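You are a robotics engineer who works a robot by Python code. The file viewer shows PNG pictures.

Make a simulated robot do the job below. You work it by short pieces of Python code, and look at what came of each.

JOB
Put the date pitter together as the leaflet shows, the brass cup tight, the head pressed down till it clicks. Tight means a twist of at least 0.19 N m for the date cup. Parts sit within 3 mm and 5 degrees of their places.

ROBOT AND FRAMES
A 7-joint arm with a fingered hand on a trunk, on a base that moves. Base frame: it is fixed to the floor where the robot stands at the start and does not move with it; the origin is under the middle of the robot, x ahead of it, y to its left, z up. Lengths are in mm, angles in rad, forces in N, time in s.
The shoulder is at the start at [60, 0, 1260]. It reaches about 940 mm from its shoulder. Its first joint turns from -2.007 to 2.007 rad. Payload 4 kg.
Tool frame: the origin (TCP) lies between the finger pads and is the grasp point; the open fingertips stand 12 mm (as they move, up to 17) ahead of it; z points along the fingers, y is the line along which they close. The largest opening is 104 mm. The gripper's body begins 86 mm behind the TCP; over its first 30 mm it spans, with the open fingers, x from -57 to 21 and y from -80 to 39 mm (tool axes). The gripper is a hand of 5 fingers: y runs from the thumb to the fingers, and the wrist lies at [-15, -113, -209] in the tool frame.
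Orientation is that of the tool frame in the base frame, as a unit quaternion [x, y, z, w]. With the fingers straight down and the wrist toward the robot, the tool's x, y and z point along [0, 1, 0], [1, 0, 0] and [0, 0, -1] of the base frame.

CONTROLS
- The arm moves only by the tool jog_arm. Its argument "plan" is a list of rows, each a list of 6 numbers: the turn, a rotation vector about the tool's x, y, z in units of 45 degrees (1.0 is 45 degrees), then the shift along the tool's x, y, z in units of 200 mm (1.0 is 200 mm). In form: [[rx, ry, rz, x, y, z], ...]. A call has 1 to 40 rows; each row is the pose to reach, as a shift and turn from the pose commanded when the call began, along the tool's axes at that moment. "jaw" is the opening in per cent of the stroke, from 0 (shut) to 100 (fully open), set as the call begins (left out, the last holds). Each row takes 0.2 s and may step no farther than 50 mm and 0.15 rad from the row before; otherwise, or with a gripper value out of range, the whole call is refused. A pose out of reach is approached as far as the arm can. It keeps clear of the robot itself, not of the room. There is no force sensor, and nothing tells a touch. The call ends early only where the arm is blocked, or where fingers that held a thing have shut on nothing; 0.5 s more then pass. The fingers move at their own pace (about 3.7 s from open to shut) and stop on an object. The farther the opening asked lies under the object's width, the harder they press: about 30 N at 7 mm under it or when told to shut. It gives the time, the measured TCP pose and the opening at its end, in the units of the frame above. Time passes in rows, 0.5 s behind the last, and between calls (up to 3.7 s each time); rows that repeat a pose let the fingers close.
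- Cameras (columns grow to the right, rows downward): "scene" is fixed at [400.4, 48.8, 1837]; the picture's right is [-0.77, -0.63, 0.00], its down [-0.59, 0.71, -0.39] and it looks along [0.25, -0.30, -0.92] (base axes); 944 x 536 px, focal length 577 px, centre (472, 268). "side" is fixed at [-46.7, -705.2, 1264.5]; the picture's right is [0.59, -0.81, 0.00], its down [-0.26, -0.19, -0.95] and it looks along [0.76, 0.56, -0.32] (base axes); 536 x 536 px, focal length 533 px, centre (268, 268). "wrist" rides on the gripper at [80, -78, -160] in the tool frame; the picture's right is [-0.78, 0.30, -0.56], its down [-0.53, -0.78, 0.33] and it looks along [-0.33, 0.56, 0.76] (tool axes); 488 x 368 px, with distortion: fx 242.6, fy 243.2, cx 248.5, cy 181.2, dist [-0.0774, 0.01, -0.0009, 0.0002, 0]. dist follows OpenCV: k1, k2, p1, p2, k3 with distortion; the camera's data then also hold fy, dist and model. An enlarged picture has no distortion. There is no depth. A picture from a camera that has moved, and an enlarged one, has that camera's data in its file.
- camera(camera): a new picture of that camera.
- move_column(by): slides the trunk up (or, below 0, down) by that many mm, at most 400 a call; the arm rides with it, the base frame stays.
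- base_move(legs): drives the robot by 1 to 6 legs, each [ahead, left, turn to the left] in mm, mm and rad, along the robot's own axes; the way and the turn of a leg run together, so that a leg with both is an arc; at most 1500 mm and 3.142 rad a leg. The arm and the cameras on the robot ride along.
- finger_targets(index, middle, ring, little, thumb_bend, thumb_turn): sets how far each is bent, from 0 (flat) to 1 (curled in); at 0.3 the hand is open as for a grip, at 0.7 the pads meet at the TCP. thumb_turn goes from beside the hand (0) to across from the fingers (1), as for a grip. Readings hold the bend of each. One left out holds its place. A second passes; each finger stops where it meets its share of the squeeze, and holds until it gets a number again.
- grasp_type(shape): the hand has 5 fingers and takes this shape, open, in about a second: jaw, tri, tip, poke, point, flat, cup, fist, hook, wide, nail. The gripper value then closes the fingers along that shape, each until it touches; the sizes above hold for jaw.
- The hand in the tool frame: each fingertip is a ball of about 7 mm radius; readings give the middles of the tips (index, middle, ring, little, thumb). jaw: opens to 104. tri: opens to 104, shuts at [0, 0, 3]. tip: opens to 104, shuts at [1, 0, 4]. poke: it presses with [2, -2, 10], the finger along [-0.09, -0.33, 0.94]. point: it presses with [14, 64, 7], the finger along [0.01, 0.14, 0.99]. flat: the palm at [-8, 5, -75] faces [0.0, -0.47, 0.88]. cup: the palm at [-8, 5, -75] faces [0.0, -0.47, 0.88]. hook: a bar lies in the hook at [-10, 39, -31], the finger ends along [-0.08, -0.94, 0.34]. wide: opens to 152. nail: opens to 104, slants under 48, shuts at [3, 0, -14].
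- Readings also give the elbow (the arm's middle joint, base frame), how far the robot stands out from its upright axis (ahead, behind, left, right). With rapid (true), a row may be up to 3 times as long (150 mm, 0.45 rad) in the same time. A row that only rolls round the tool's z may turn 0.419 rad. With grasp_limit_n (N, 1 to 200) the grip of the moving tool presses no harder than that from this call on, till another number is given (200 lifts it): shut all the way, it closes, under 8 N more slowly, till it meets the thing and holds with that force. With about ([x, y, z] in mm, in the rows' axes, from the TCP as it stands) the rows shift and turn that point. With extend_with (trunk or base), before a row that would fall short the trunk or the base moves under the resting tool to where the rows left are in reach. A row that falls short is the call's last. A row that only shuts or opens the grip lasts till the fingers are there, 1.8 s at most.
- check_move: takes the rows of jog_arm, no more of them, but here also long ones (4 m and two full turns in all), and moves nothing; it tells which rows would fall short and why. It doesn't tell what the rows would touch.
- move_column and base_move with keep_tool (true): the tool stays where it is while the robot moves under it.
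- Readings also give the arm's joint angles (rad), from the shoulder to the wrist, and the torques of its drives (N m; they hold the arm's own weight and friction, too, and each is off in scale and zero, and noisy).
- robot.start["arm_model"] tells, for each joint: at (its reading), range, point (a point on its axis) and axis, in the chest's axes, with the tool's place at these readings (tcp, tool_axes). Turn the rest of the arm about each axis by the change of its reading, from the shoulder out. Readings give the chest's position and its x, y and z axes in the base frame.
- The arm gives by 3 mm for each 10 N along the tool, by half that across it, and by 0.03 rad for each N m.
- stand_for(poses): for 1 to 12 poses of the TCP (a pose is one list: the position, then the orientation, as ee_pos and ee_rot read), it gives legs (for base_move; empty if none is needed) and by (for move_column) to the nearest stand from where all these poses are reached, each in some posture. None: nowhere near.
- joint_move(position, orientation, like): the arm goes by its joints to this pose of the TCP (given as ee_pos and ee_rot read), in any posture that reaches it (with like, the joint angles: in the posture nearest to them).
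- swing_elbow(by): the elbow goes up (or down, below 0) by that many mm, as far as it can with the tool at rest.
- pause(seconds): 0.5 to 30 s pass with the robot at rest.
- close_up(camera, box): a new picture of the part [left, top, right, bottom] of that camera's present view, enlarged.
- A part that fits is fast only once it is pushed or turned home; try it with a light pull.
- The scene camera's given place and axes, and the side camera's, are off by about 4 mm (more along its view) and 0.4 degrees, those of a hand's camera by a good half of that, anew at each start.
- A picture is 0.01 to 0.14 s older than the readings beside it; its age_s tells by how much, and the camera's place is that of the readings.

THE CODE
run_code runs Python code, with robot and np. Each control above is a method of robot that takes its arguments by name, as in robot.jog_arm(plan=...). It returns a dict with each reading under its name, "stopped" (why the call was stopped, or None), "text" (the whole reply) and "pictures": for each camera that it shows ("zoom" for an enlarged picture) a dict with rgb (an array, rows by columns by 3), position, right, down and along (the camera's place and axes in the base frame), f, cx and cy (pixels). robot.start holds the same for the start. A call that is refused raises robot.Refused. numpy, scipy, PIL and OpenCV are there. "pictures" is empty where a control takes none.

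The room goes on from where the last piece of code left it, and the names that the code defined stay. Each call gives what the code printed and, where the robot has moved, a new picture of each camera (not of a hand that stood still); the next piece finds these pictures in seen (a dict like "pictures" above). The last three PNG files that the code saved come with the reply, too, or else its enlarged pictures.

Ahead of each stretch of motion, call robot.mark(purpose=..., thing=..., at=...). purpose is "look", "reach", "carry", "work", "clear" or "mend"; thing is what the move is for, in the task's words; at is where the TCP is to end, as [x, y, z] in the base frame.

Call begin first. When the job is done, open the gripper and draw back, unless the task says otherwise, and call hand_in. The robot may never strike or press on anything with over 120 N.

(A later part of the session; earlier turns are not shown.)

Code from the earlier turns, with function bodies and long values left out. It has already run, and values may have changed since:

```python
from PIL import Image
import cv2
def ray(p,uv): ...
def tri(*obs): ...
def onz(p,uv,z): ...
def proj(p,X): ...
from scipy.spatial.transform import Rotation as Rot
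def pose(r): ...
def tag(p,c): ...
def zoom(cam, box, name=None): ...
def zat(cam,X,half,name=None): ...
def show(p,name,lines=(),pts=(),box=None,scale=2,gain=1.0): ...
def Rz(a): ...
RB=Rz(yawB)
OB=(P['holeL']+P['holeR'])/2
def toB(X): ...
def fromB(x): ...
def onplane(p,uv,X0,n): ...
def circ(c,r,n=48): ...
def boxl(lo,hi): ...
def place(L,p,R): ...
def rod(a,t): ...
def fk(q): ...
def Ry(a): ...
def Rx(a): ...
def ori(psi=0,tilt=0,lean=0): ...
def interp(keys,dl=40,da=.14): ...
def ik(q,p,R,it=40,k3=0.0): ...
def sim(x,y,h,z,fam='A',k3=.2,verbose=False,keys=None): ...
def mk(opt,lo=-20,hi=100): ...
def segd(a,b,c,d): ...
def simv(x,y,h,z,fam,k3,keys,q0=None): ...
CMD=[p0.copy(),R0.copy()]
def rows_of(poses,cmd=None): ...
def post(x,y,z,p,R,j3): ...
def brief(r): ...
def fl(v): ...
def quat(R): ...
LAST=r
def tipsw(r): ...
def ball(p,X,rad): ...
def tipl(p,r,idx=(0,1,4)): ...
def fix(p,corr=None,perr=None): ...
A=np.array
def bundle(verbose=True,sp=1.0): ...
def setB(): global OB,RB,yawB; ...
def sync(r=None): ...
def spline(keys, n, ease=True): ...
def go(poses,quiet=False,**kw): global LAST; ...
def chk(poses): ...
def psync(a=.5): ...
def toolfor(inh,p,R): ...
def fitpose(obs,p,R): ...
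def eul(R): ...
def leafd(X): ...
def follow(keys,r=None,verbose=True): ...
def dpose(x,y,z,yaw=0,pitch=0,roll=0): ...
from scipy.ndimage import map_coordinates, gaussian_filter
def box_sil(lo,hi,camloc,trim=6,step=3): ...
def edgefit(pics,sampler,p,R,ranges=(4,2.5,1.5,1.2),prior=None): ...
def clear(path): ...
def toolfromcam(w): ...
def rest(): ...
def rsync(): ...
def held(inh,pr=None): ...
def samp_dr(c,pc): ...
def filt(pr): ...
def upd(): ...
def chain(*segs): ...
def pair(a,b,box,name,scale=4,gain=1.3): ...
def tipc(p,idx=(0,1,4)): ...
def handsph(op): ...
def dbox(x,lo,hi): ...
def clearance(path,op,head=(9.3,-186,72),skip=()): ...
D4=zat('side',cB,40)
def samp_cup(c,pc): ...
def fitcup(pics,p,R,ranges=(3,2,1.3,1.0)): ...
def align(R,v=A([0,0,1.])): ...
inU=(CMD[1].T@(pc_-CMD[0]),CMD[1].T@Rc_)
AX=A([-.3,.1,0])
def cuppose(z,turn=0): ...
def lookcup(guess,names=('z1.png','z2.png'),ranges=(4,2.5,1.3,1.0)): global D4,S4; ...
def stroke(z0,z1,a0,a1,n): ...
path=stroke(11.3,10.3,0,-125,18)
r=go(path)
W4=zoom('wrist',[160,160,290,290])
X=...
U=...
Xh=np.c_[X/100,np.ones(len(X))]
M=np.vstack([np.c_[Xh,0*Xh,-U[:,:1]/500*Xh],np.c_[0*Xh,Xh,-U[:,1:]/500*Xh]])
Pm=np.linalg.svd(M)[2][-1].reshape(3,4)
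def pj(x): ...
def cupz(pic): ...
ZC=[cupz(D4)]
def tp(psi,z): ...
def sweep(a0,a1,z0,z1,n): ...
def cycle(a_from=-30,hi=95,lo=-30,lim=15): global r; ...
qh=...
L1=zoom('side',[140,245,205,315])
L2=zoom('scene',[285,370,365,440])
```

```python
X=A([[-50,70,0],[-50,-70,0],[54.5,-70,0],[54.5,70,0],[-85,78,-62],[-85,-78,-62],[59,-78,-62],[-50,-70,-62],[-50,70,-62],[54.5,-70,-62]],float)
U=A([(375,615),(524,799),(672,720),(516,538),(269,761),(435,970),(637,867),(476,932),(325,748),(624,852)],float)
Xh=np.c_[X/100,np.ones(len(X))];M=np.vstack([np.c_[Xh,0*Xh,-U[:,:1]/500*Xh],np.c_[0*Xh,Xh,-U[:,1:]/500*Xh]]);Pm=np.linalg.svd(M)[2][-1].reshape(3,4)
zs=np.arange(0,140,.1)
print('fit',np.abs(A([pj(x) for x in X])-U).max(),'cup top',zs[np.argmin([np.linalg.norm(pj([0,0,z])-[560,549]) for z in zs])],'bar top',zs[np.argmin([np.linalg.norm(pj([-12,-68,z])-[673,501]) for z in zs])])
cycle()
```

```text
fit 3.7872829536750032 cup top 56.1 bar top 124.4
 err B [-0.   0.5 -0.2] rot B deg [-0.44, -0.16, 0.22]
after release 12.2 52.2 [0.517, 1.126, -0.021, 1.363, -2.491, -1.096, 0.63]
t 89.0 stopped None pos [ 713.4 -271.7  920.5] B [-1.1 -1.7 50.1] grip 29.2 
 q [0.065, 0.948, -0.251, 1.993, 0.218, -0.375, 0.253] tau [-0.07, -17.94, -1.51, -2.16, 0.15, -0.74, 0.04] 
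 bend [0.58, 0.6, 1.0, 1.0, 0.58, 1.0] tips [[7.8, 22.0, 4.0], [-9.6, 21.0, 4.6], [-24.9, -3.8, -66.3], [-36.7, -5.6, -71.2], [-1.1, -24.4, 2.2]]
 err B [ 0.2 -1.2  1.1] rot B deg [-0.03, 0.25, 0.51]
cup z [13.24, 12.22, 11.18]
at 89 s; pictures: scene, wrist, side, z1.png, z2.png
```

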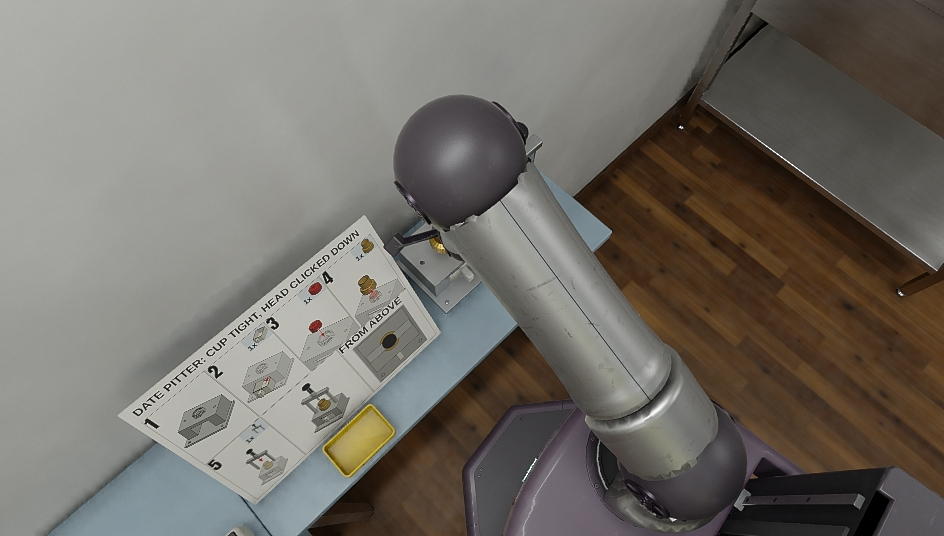

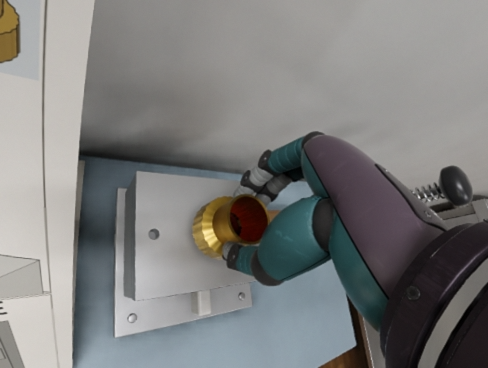

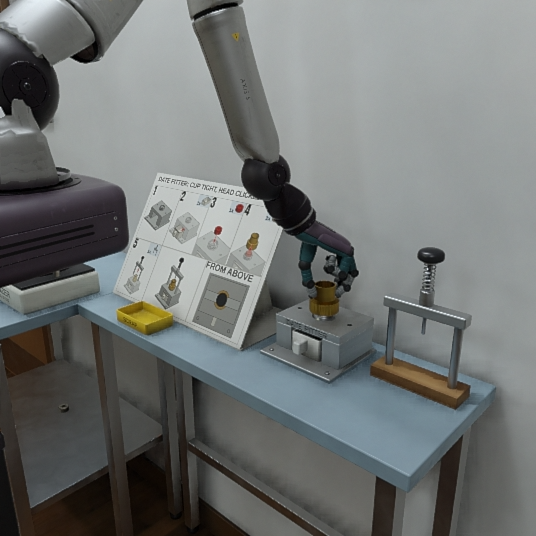

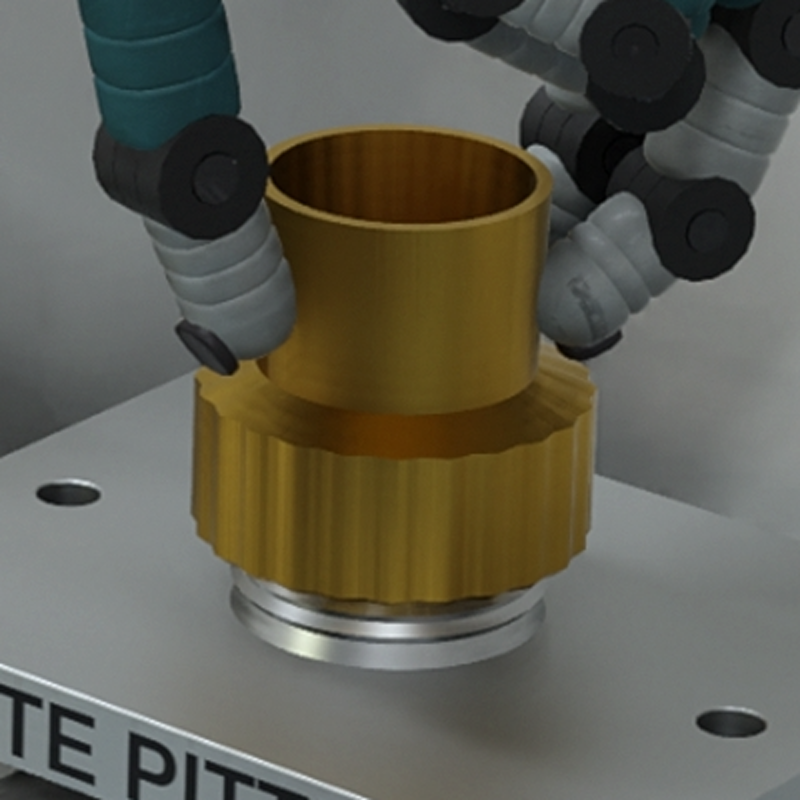

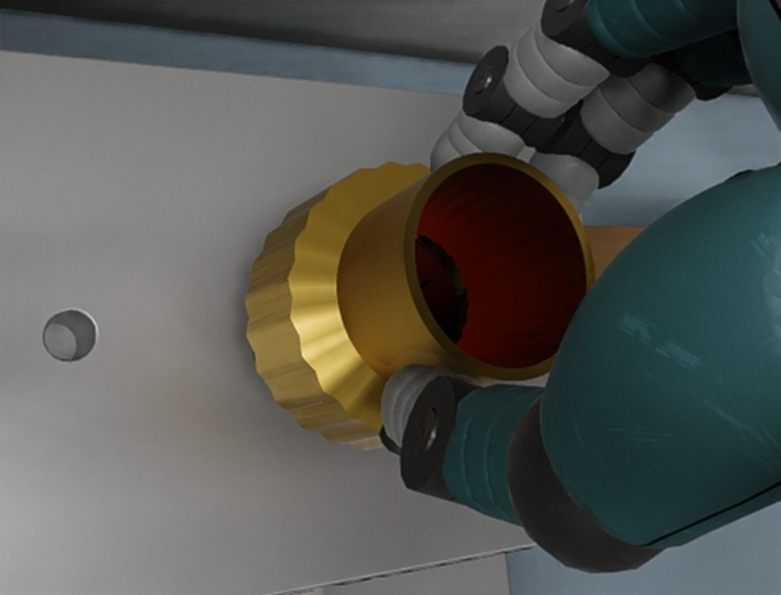

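```python
for k in range(3):
    n0=len(ZC);cycle()
    if len(ZC)==n0 or r['stopped'] or ZC[-2]-ZC[-1]<.96 or r['joint torques'][6]>.22: break
```

```text
err B [-0.6 -0.7 -0.4] rot B deg [-0.21, -0.25, 0.22]
after release 11.18 52.1 [0.524, 1.129, -0.012, 1.36, -2.498, -1.094, 0.632]
t 98.8 stopped None pos [ 712.  -271.9  918.9] B [-2.5 -2.1 48.5] grip 30.5 
 q [0.066, 0.951, -0.25, 1.995, 0.225, -0.382, 0.25] tau [0.3, -16.01, -2.17, -0.81, 0.08, -0.5, -0.06] 
 bend [0.58, 0.6, 1.0, 1.0, 0.58, 1.0] tips [[8.8, 22.9, 4.1], [-9.3, 21.3, 3.1], [-25.2, -4.1, -65.7], [-36.6, -6.6, -69.9], [-0.6, -24.0, 3.2]]
 err B [-1.2 -1.6  0.6] rot B deg [-0.16, 0.03, 0.25]
cup z [13.24, 12.22, 11.18, 10.12]
 err B [ 0.  -0.9  0.7] rot B deg [-0.33, -0.15, 0.1]
after release 10.1 52.3 [0.536, 1.129, 0.003, 1.358, -2.513, -1.089, 0.641]
t 108.8 stopped None pos [ 711.1 -270.4  918. ] B [-3.5 -0.7 47.6] grip 31.8 
 q [0.068, 0.949, -0.246, 1.995, 0.23, -0.379, 0.243] tau [0.04, -16.07, -1.09, -0.72, 0.0, -0.27, -0.01] 
 bend [0.58, 0.6, 1.0, 1.0, 0.57, 1.0] tips [[9.2, 23.1, 4.4], [-7.9, 22.1, 2.8], [-24.9, -4.8, -66.2], [-37.0, -4.9, -69.8], [0.2, -23.0, 2.4]]
 err B [-2.2 -0.2  0.7] rot B deg [0.07, 0.32, 0.1]
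cup z [13.24, 12.22, 11.18, 10.12, 9.1]
 err B [ 0.5 -1.3  0.7] rot B deg [0.01, -0.11, -0.01]
after release 9.08 52.1 [0.532, 1.136, -0.003, 1.354, -2.505, -1.094, 0.635]
t 118.9 stopped None pos [ 713.  -269.9  916.7] B [-1.7 -0.  46.3] grip 30.0 
 q [0.068, 0.949, -0.246, 1.997, 0.225, -0.387, 0.246] tau [0.74, -16.04, -2.6, -0.54, 0.09, -0.14, -0.12] 
 bend [0.58, 0.6, 1.0, 1.0, 0.58, 1.0] tips [[9.8, 21.7, 3.9], [-9.0, 21.2, 3.4], [-24.6, -4.3, -65.8], [-37.2, -6.6, -69.5], [-0.2, -23.5, 2.3]]
 err B [-0.4  0.5  0.4] rot B deg [-0.19, -0.13, 0.41]
cup z [13.24, 12.22, 11.18, 10.12, 9.1, 8.1]
at 119 s; pictures: scene, wrist, side, z1.png, z2.png
```

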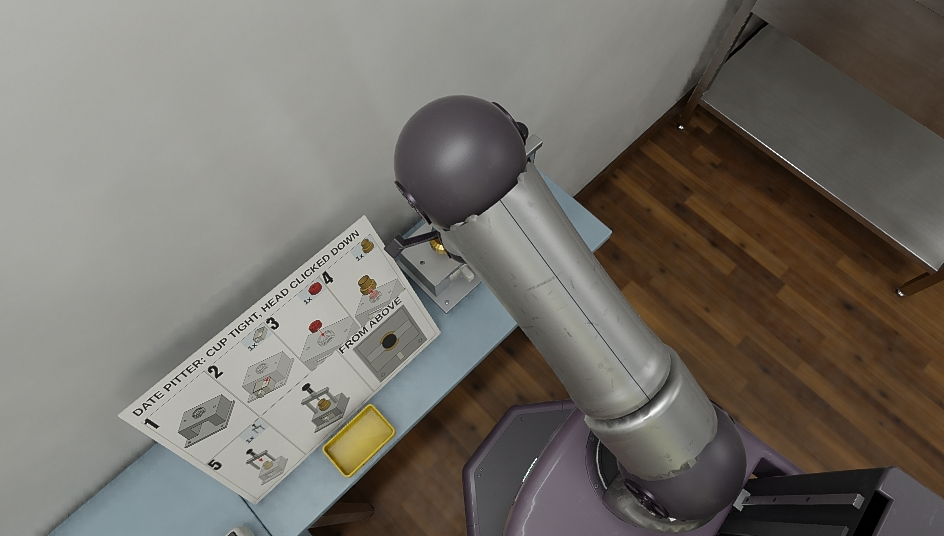

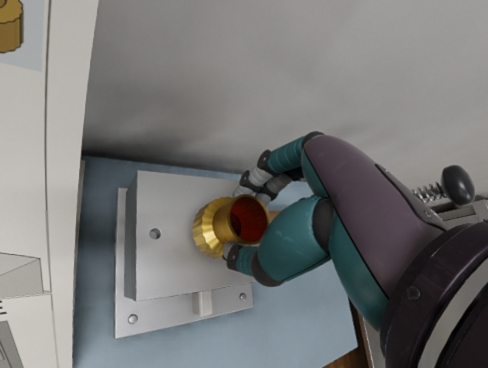

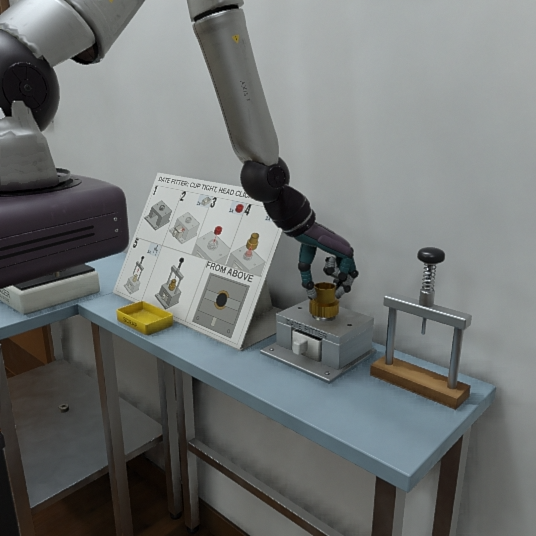

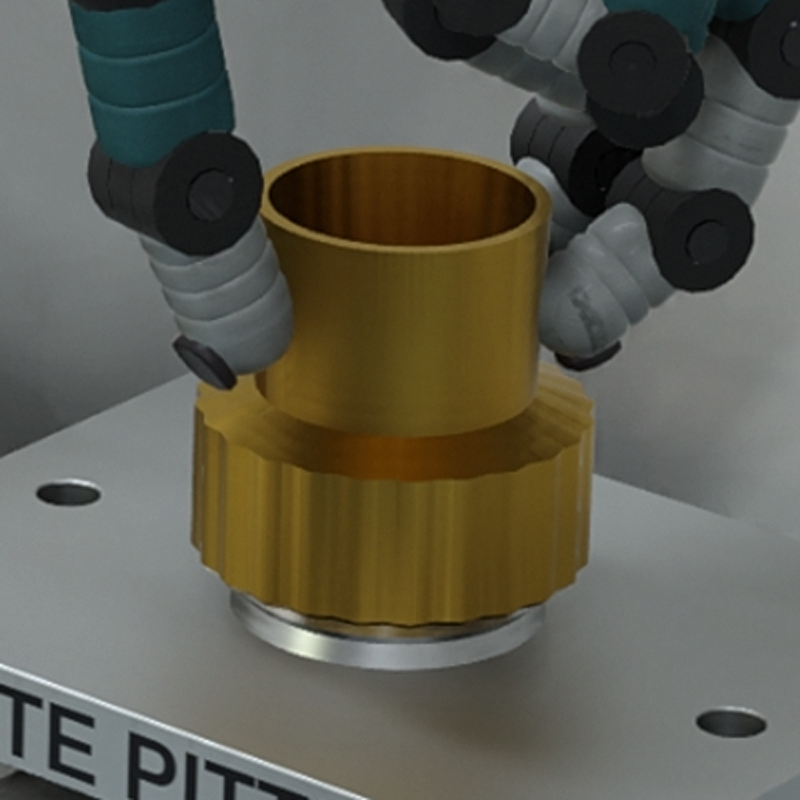

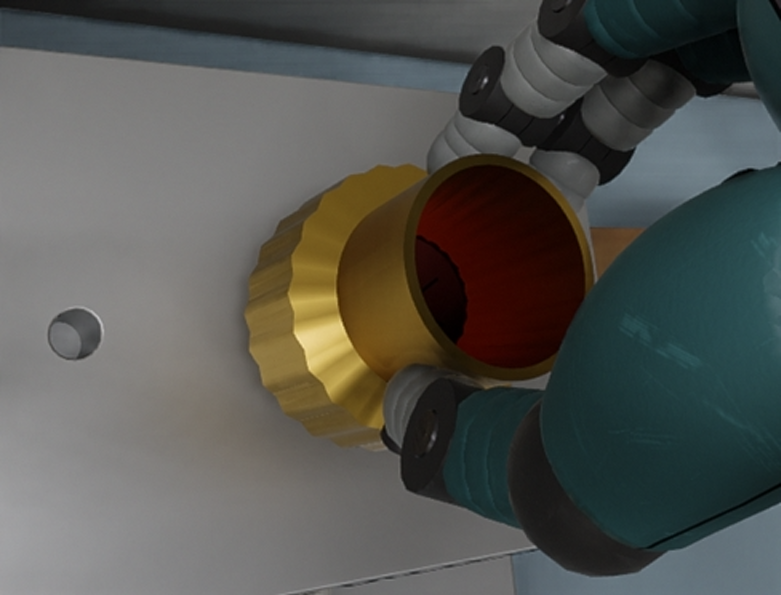

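```python
PSI=[-30]
def cycle2(hi=95,lo=-30,lim=15,parts=3):
    global r
    z=ZC[-1]+39;a_from=PSI[0]
    n=lambda d:int(np.ceil(abs(d)/8.4))+1
    robot.mark(purpose='reach',thing='brass cup',at=fl(tp(hi,z)[0]))
    r=go([tp(a_from,z-.5),tp(a_from,z)]+sweep(a_from,hi,z,z,n(hi-a_from)),jaw=50,quiet=True);PSI[0]=hi
    if r['stopped']: return False
    print('open',r['joint torques'])
    robot.mark(purpose='work',thing='brass cup',at=fl(tp(lo,z-2)[0]))
    an=np.linspace(hi,lo,parts+1);zz=lambda a:z-1-1.05*(hi-a)/125
    for i in range(parts):
        rows=sweep(an[i],an[i+1],zz(an[i]),zz(an[i+1]),n(an[i]-an[i+1]))
        r=go([tp(hi,z)]*3+rows,jaw=22,grasp_limit_n=lim,quiet=True) if i==0 else go(rows,quiet=True)
        PSI[0]=an[i+1]
        d=zat('side',fromB([0,0,30]),40);ZC.append(cupz(d));print('psi %.0f'%PSI[0],'z',ZC[-1],'dz %.2f'%(ZC[-2]-ZC[-1]),'tau',r['joint torques'],[r['fingertips'][j] for j in (0,1,4)])
        if r['stopped'] or ZC[-2]-ZC[-1]<.26 or abs(r['joint torques'][6]+.1)>.22:
            show(d,'z1.png',scale=2,gain=1.2,box=[70,70,470,470]);show(zoom('wrist',[160,160,290,290]),'z2.png',scale=1.6);return False
    show(d,'z1.png',scale=2,gain=1.2,box=[70,70,470,470]);return True
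for k in range(2):
    if not cycle2(parts=2 if False else 3): break
```

```text
err B [-0.9 -1.1 -0.8] rot B deg [-0.22, -0.14, 0.33]
open [0.25, -21.39, -0.35, -3.64, 0.37, -0.69, -0.13]
 err B [-1.1 -0.3  0.7] rot B deg [-0.33, 0.09, 0.1]
psi 53 z 7.78 dz 0.32 tau [0.96, -19.65, 0.06, -1.67, 0.28, -0.27, -0.14] [[10.2, 22.2, 3.7], [-8.7, 20.9, 3.7], [-1.1, -23.5, 2.8]]
 err B [-0.5 -0.9  0.6] rot B deg [0.0, 0.0, 0.26]
psi 12 z 7.36 dz 0.42 tau [0.7, -19.08, 0.79, -2.09, 0.2, -1.03, -0.11] [[8.6, 22.3, 4.1], [-8.7, 20.9, 3.7], [-0.1, -24.6, 3.2]]
 err B [-1.5 -1.7 -0. ] rot B deg [-0.03, -0.16, 0.25]
psi -30 z 7.04 dz 0.32 tau [-0.97, -17.54, -1.2, -2.6, 0.09, -0.83, -0.01] [[8.6, 22.3, 4.1], [-8.7, 20.9, 3.7], [-0.1, -24.6, 3.2]]
 err B [-0.3 -1.2  1. ] rot B deg [-0.21, -0.25, 0.22]
open [0.86, -21.14, -0.33, -3.93, 0.42, -0.66, -0.08]
 err B [-0.9 -1.5  0.9] rot B deg [-0.08, 0.14, 0.21]
psi 53 z 6.72 dz 0.32 tau [2.29, -18.92, -0.64, -0.78, -0.12, -0.45, -0.01] [[8.6, 23.1, 3.7], [-9.4, 21.0, 3.8], [-1.2, -23.3, 1.7]]
 err B [-1.  -2.   0.7] rot B deg [-0.16, -0.03, 0.01]
psi 12 z 6.26 dz 0.46 tau [-0.05, -16.93, 1.31, 0.27, -0.05, -0.57, 0.02] [[8.9, 21.2, 2.6], [-8.7, 20.0, 3.7], [0.1, -24.5, 2.6]]
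 err B [-2.  -1.4  0.7] rot B deg [0.1, 0.06, -0.01]
psi -30 z 5.98 dz 0.28 tau [-0.93, -17.92, -0.53, -2.3, -0.1, -0.68, 0.06] [[8.9, 21.2, 2.6], [-8.5, 20.6, 3.6], [0.1, -24.5, 2.6]]
at 142 s; pictures: scene, wrist, side, z1.png
```

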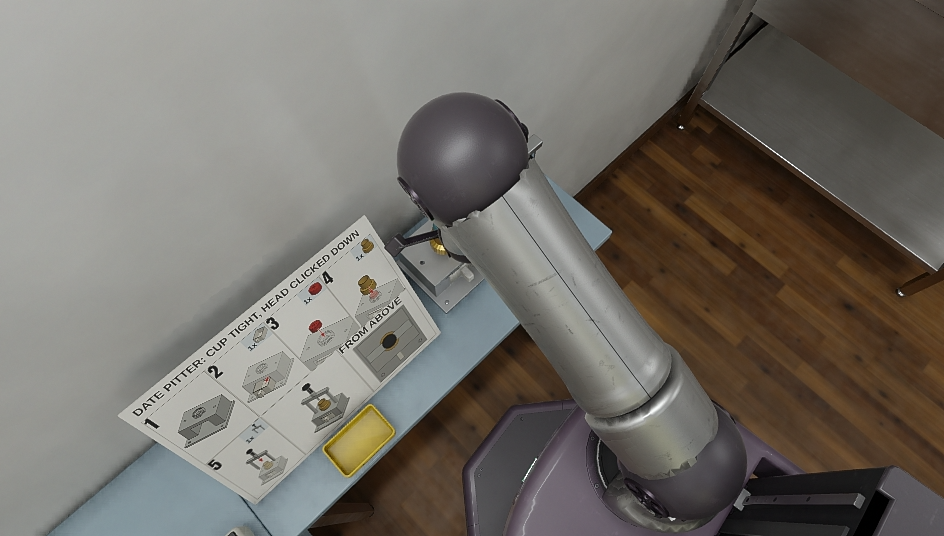

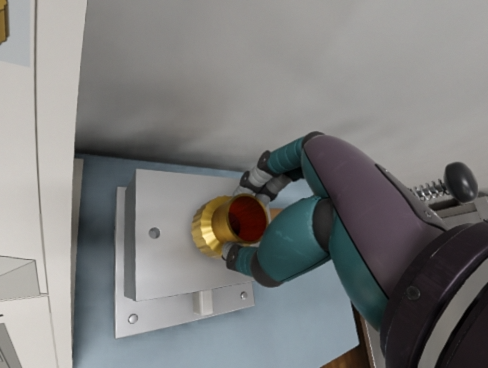

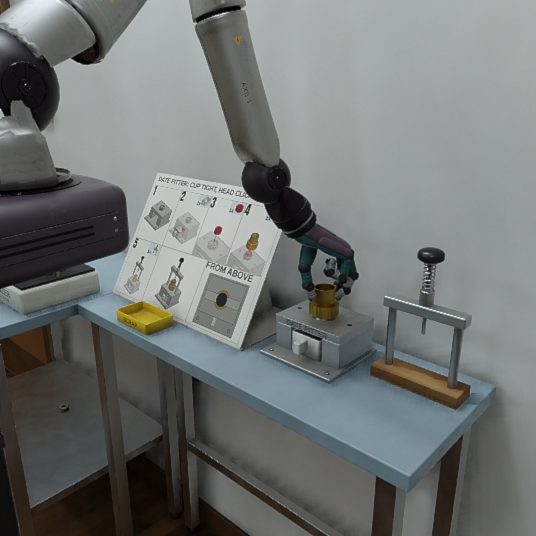

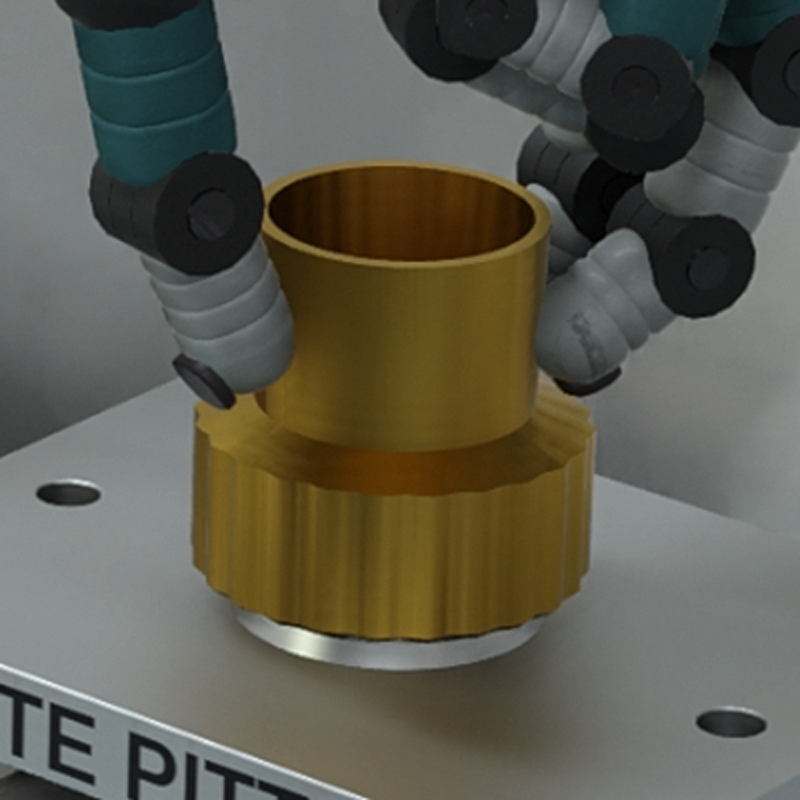

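```python
ok=cycle2(parts=3);print(ok)
```

```text
err B [ 0.5 -2.2 -0.9] rot B deg [-0.1, -0.13, 0.1]
open [0.42, -21.5, -0.35, -4.15, 0.46, -0.74, -0.16]
 err B [ 2.3 -0.6  0. ] rot B deg [-0.47, 0.01, 0.21]
psi 53 z 5.62 dz 0.36 tau [1.02, -20.53, 0.51, -1.88, 0.39, -0.75, -0.1] [[10.5, 21.7, 4.4], [-8.4, 21.1, 2.5], [-0.2, -23.9, 2.9]]
 err B [0.6 0.4 0.2] rot B deg [-0.19, 0.13, 0.58]
psi 12 z 19.48 dz -13.86 tau [-0.53, -18.87, 1.65, -1.18, 0.2, -1.06, 0.13] [[9.2, 19.7, 3.8], [-9.6, 21.1, 3.6], [-3.3, -24.4, 2.8]]
False
at 152 s; pictures: scene, wrist, side, z1.png, z2.png
```

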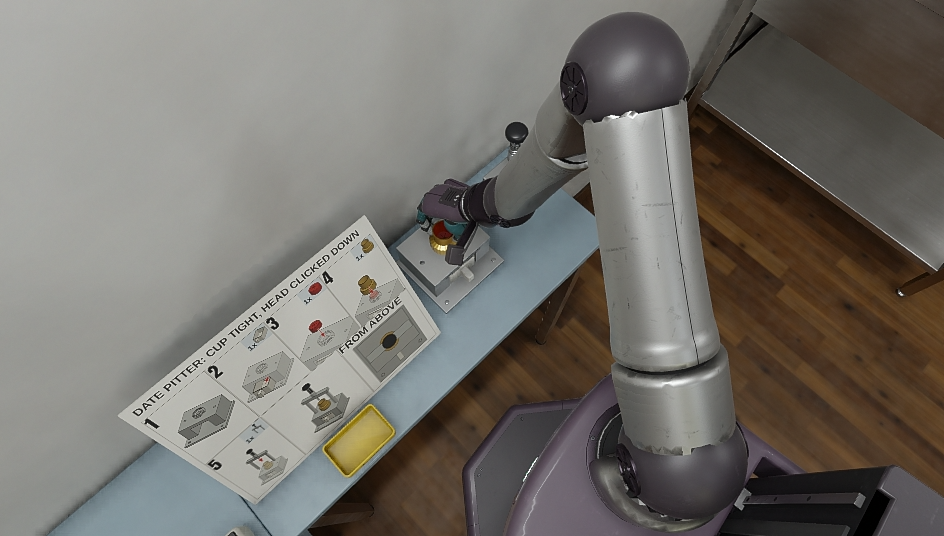

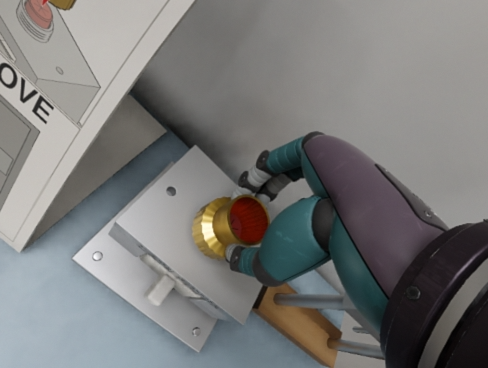

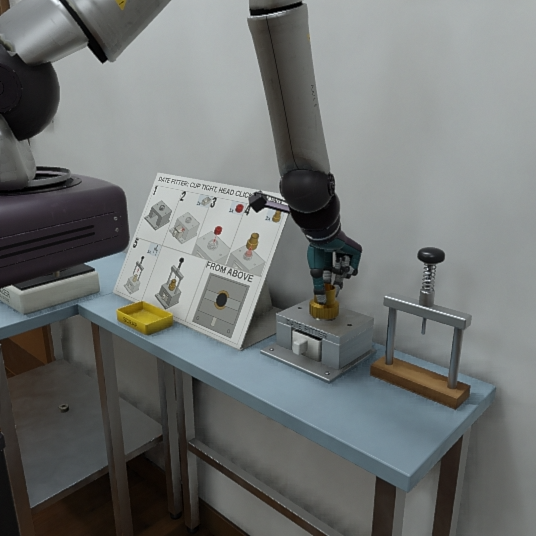

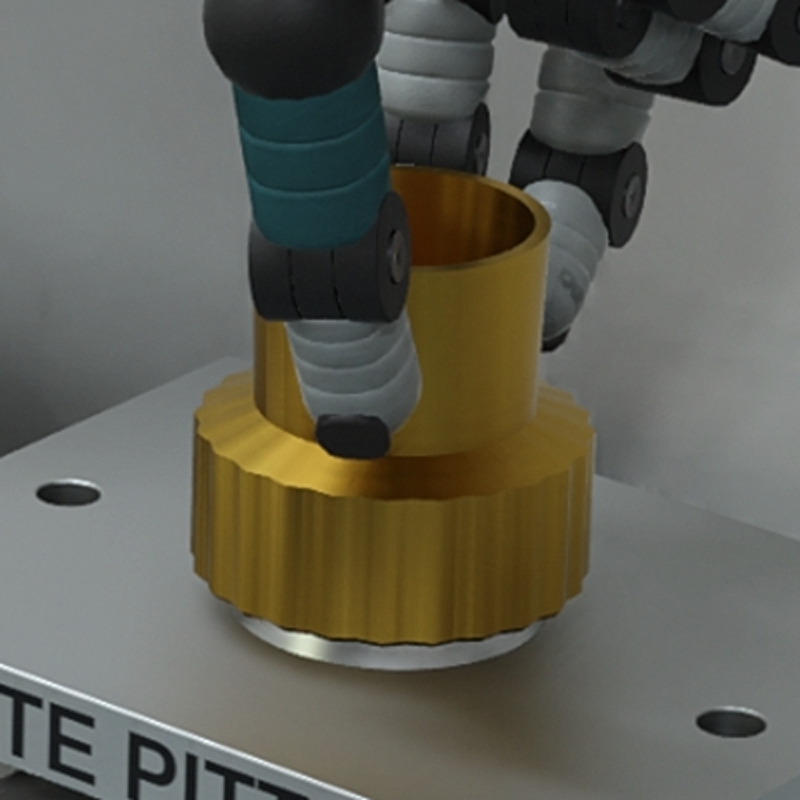

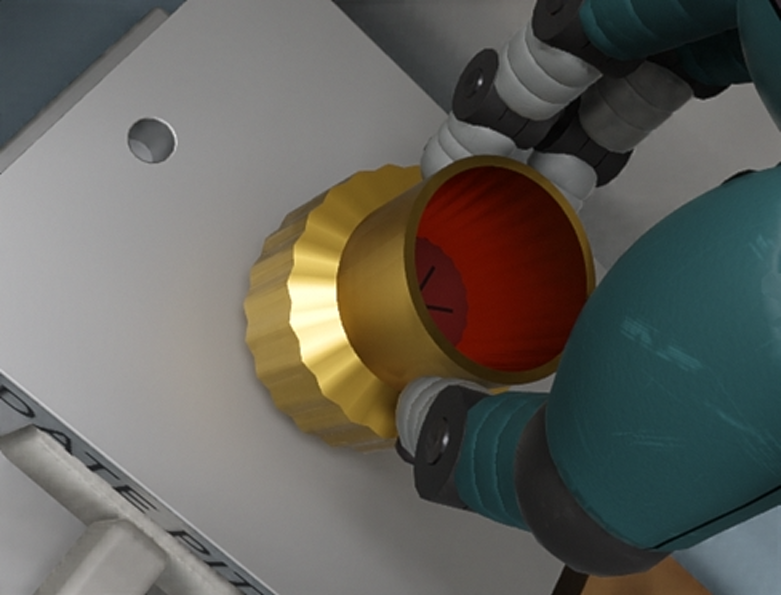

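```python
def snap(): return zat('scene',fromB([0,0,30]),45),zat('side',fromB([0,0,30]),40)
def knurl(pic,z,a0,a1):
    q=fix(pic);an=np.radians(np.arange(a0,a1,.25));im=gaussian_filter(np.asarray(pic['rgb']).astype(float),(.6,.6,0))
    rs=np.arange(22,30,.05);X=A([[fromB([.2+rr*np.cos(a),rr*np.sin(a),z]) for a in an] for rr in rs]);uv=proj(q,X)-.5
    return np.stack([map_coordinates(im[...,c],[uv[...,1],uv[...,0]],order=1) for c in range(3)],-1)
SN=[snap()]
z=toB(CMD[0])[2]
r=go(sweep(PSI[0],PSI[0]-12,z,z,4));PSI[0]-=12
SN.append(snap())
def strips(name):
    im=np.vstack([knurl(s[0],25.2,80,175) for s in SN]);Image.fromarray(cv2.resize(np.clip(im*1.2,0,255).astype(np.uint8),None,fx=3,fy=1.2)).save(name)
strips('z1.png');pair(SN[0][1],SN[1][1],[150,180,390,420],'z2.png',scale=2.6);show(zoom('wrist',[160,160,290,290]),'z3.png',scale=1.6)
```

```text
t 153.5 stopped None pos [ 713.5 -271.4  913.1] B [-1.  -1.4 42.7] grip 27.3 
 q [0.457, 0.948, 0.009, 1.962, -0.485, -0.429, 0.161] tau [-0.13, -18.6, 0.47, -1.1, 0.34, -0.87, 0.23] 
 bend [0.58, 0.6, 1.0, 1.0, 0.58, 1.0] tips [[9.5, 21.3, 3.7], [-9.5, 19.9, 3.3], [-24.5, -3.6, -66.2], [-36.7, -4.5, -70.6], [-2.0, -22.9, 3.0]]
 err B [-0.3 -1.  -0.5] rot B deg [-0.25, 0.07, 0.74]
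at 154 s; pictures: scene, wrist, side, z1.png, z2.png, z3.png
```

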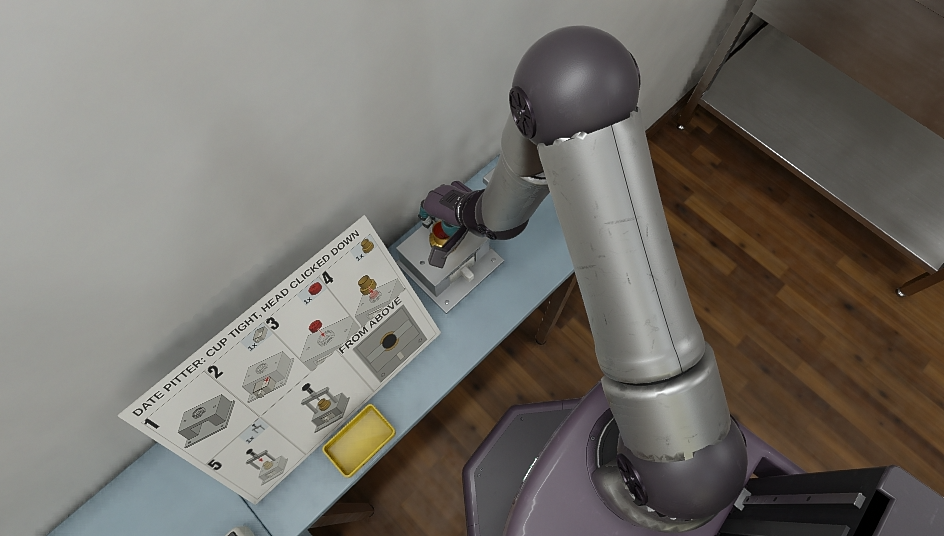

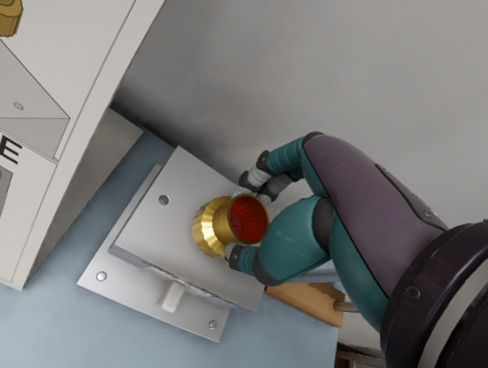

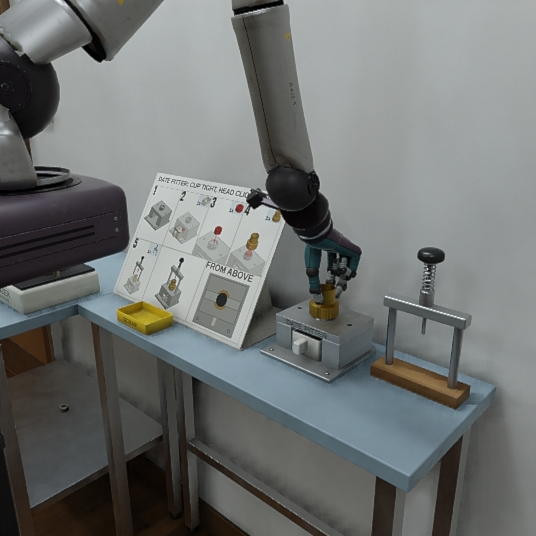

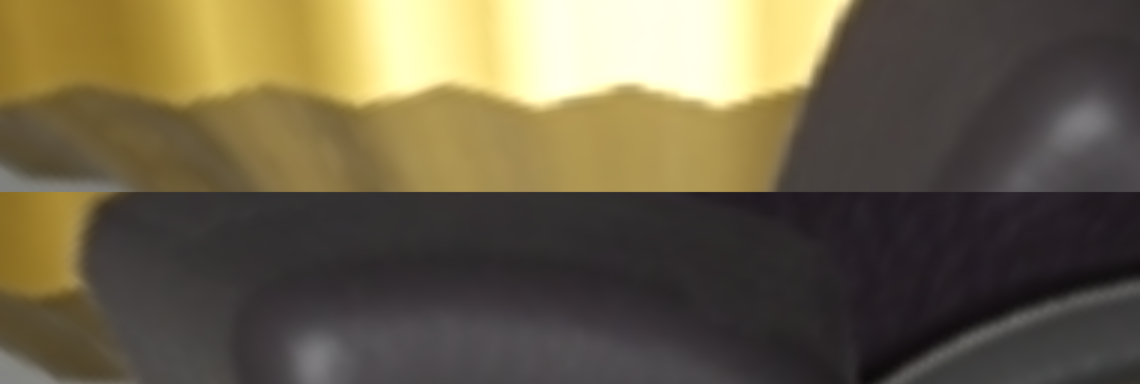

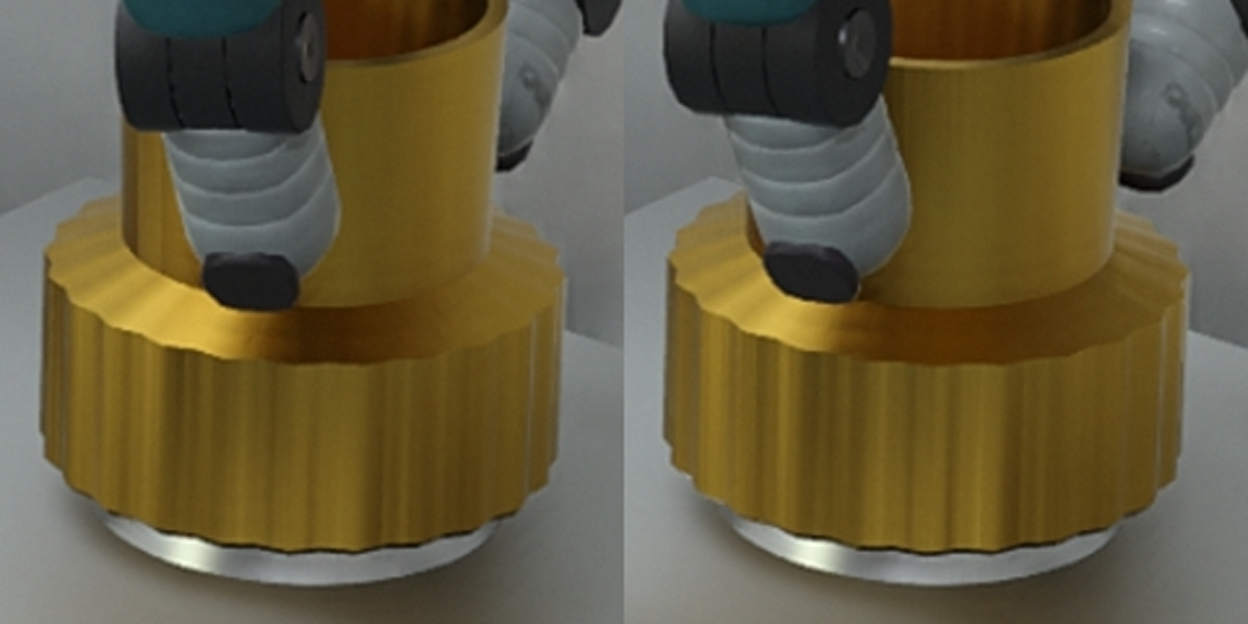

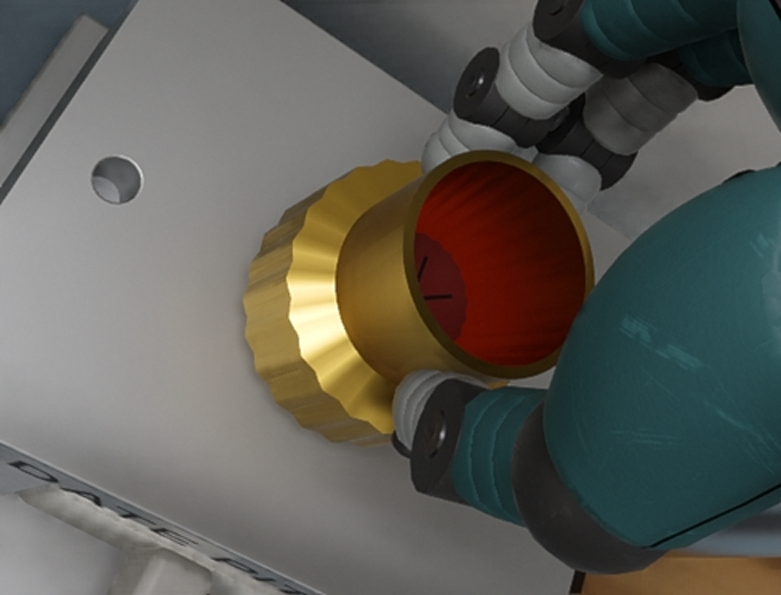

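```python
r=go(sweep(PSI[0],PSI[0]-10,z,z,4));PSI[0]-=10
SN.append(snap())
def sidestrip(pic):
    q=fix(pic);an=np.radians(np.arange(170,262,.25));im=np.asarray(pic['rgb']).astype(float)
    X=A([[fromB([.2+26.3*np.cos(a),26.3*np.sin(a),zz]) for a in an] for zz in np.arange(7.5,3.5,-.03)]);uv=proj(q,X)-.5
    return np.stack([map_coordinates(im[...,c],[uv[...,1],uv[...,0]],order=3) for c in range(3)],-1),an
def phase(pic):
    s,an=sidestrip(pic);g=np.gradient(gaussian_filter(s[...,2],(4,2)),axis=0);e=g.argmax(0)*.03
    B_=np.stack([np.cos(24*an),np.sin(24*an),an*0+1,an,an**2],1);c=np.linalg.lstsq(B_,e,rcond=None)[0]
    return round(np.degrees(np.arctan2(c[1],c[0]))/24,1),round(np.hypot(*c[:2]),2),round(7.5-e.mean(),2)
print([phase(s[1]) for s in SN])
Image.fromarray(cv2.resize(np.clip(np.vstack([sidestrip(s[1])[0] for s in SN])*1.3,0,255).astype(np.uint8),None,fx=3,fy=1.2)).save('z1.png')
show(zoom('wrist',[160,160,290,290]),'z2.png',scale=1.6)
```

```text
t 154.8 stopped None pos [ 714.2 -269.7  913.3] B [-0.5  0.3 42.9] grip 27.1 
 q [0.325, 0.944, -0.077, 1.983, -0.236, -0.44, 0.18] tau [0.27, -18.93, -0.65, -1.01, 0.3, -0.8, 0.18] 
 bend [0.59, 0.6, 1.0, 1.0, 0.58, 0.99] tips [[9.6, 20.3, 3.6], [-10.3, 20.8, 3.8], [-24.5, -3.6, -66.2], [-36.7, -4.5, -70.6], [3.3, -24.0, 3.4]]
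 err B [ 0.4  0.8 -0.3] rot B deg [-0.16, 0.17, 0.8]
[(np.float64(4.6), np.float64(0.15), np.float64(5.64)), (np.float64(-7.2), np.float64(0.15), np.float64(5.54)), (np.float64(3.7), np.float64(0.15), np.float64(5.51))]
at 155 s; pictures: scene, wrist, side, z1.png, z2.png
```

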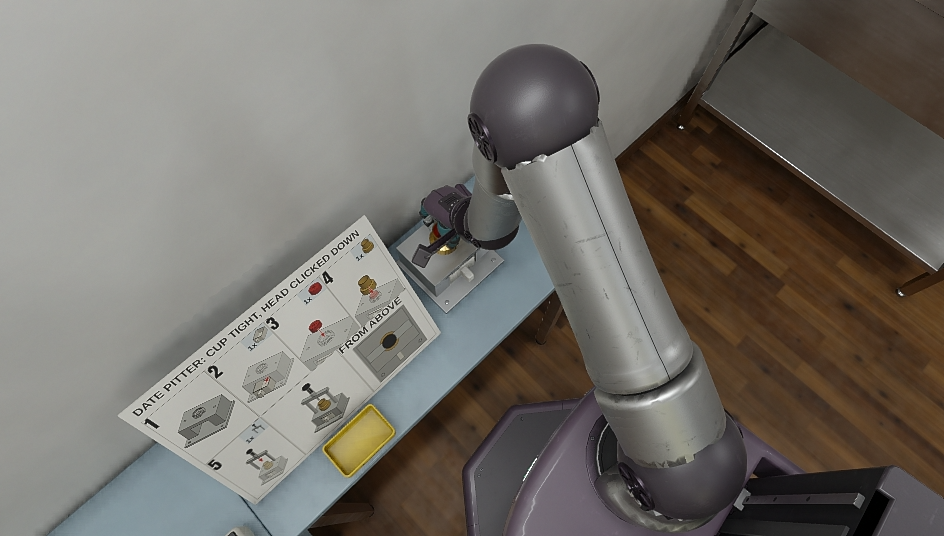

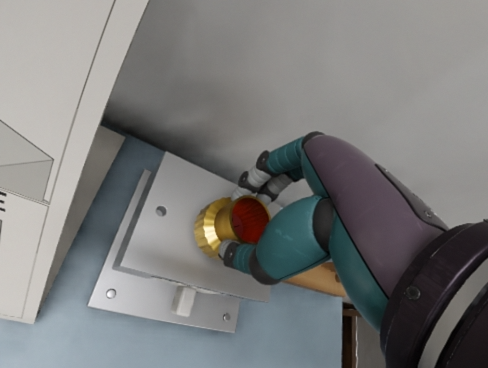

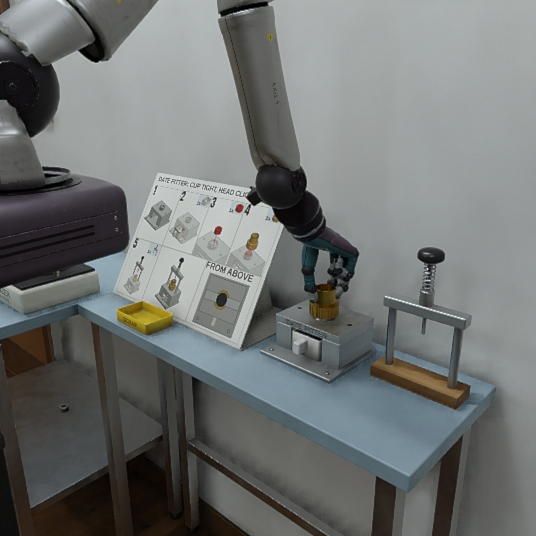

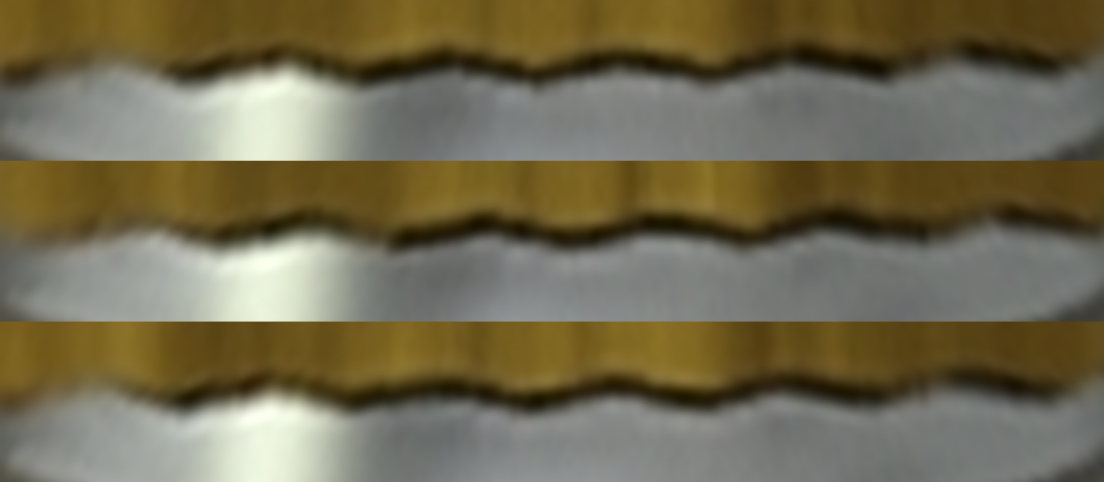

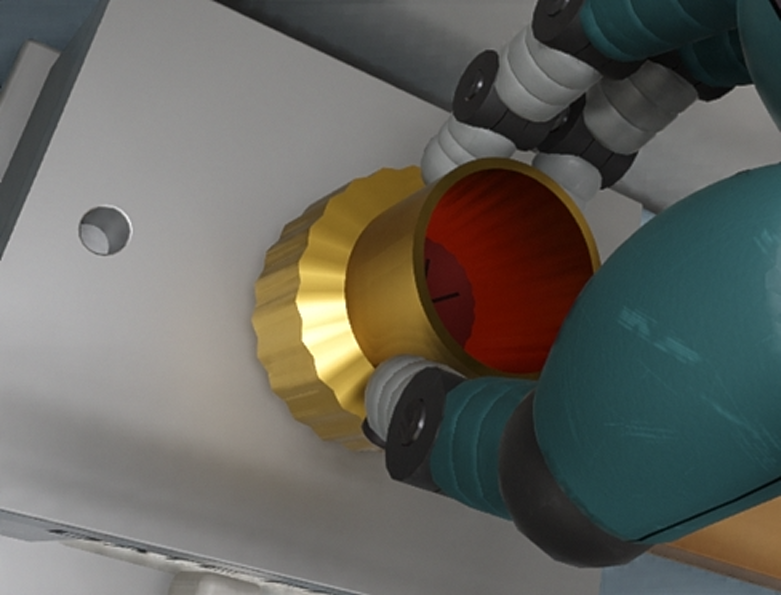

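```python
rl=LAST;prl=rest()
robot.mark(purpose='clear',thing='brass cup',at=fl(CMD[0]+[0,0,28]))
r=go([tuple(CMD)],jaw=50);pru=rest()
q=A(r['joint angles']);pp,RR,pts,ax=fk(q);J=np.concatenate([np.cross(ax,pp-pts).T/1000,ax.T])
sg=A([.6,.8,.7,.5,.1,.15,.05])
for nm,tau in (('last',rl['joint torques']),):
    w=np.linalg.lstsq(J.T/sg[:,None],(A(tau)-A(r['joint torques']))/sg,rcond=None)[0]
    print('force',w[:3]@RB,'torque',np.round(w[3:]@RB,2).tolist(),'sd Tz',np.sqrt(np.linalg.inv((J/sg)@(J/sg).T)[5,5]).round(2))
lag=[Rot.from_matrix(a[1]@b[1].T).as_rotvec()[2] for a in (pose(rl),prl) for b in (pose(r),pru)]
print('twist from give',np.round(A(lag)/.03,2).tolist())
SN.append(snap());print([phase(s[1]) for s in SN])
```

```text
t 156.5 stopped None pos [ 714.3 -269.5  913.7] B [-0.4  0.5 43.3] grip 52.9 
 q [0.316, 0.944, -0.082, 1.984, -0.225, -0.44, 0.182] tau [0.97, -18.47, -1.28, -1.63, 0.09, -0.77, -0.05] 
 bend [0.49, 0.5, 0.95, 0.96, 0.49, 1.0] tips [[9.4, 34.0, 3.6], [-9.5, 34.0, 4.0], [-25.3, -7.8, -55.7], [-36.0, -7.9, -62.4], [1.5, -34.6, 2.4]]
 err B [0.5 1.  0.1] rot B deg [-0.16, 0.17, 0.32]
force [-1.7  2.9  2.1] torque [-0.46, -0.17, -0.5] sd Tz 0.25
twist from give [0.28, 0.36, 0.16, 0.24]
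[(np.float64(4.6), np.float64(0.15), np.float64(5.64)), (np.float64(-7.2), np.float64(0.15), np.float64(5.54)), (np.float64(3.7), np.float64(0.15), np.float64(5.51)), (np.float64(3.8), np.float64(0.15), np.float64(5.51))]
at 157 s; pictures: scene, wrist, side, 268_zoom.png, 269_zoom.png
```

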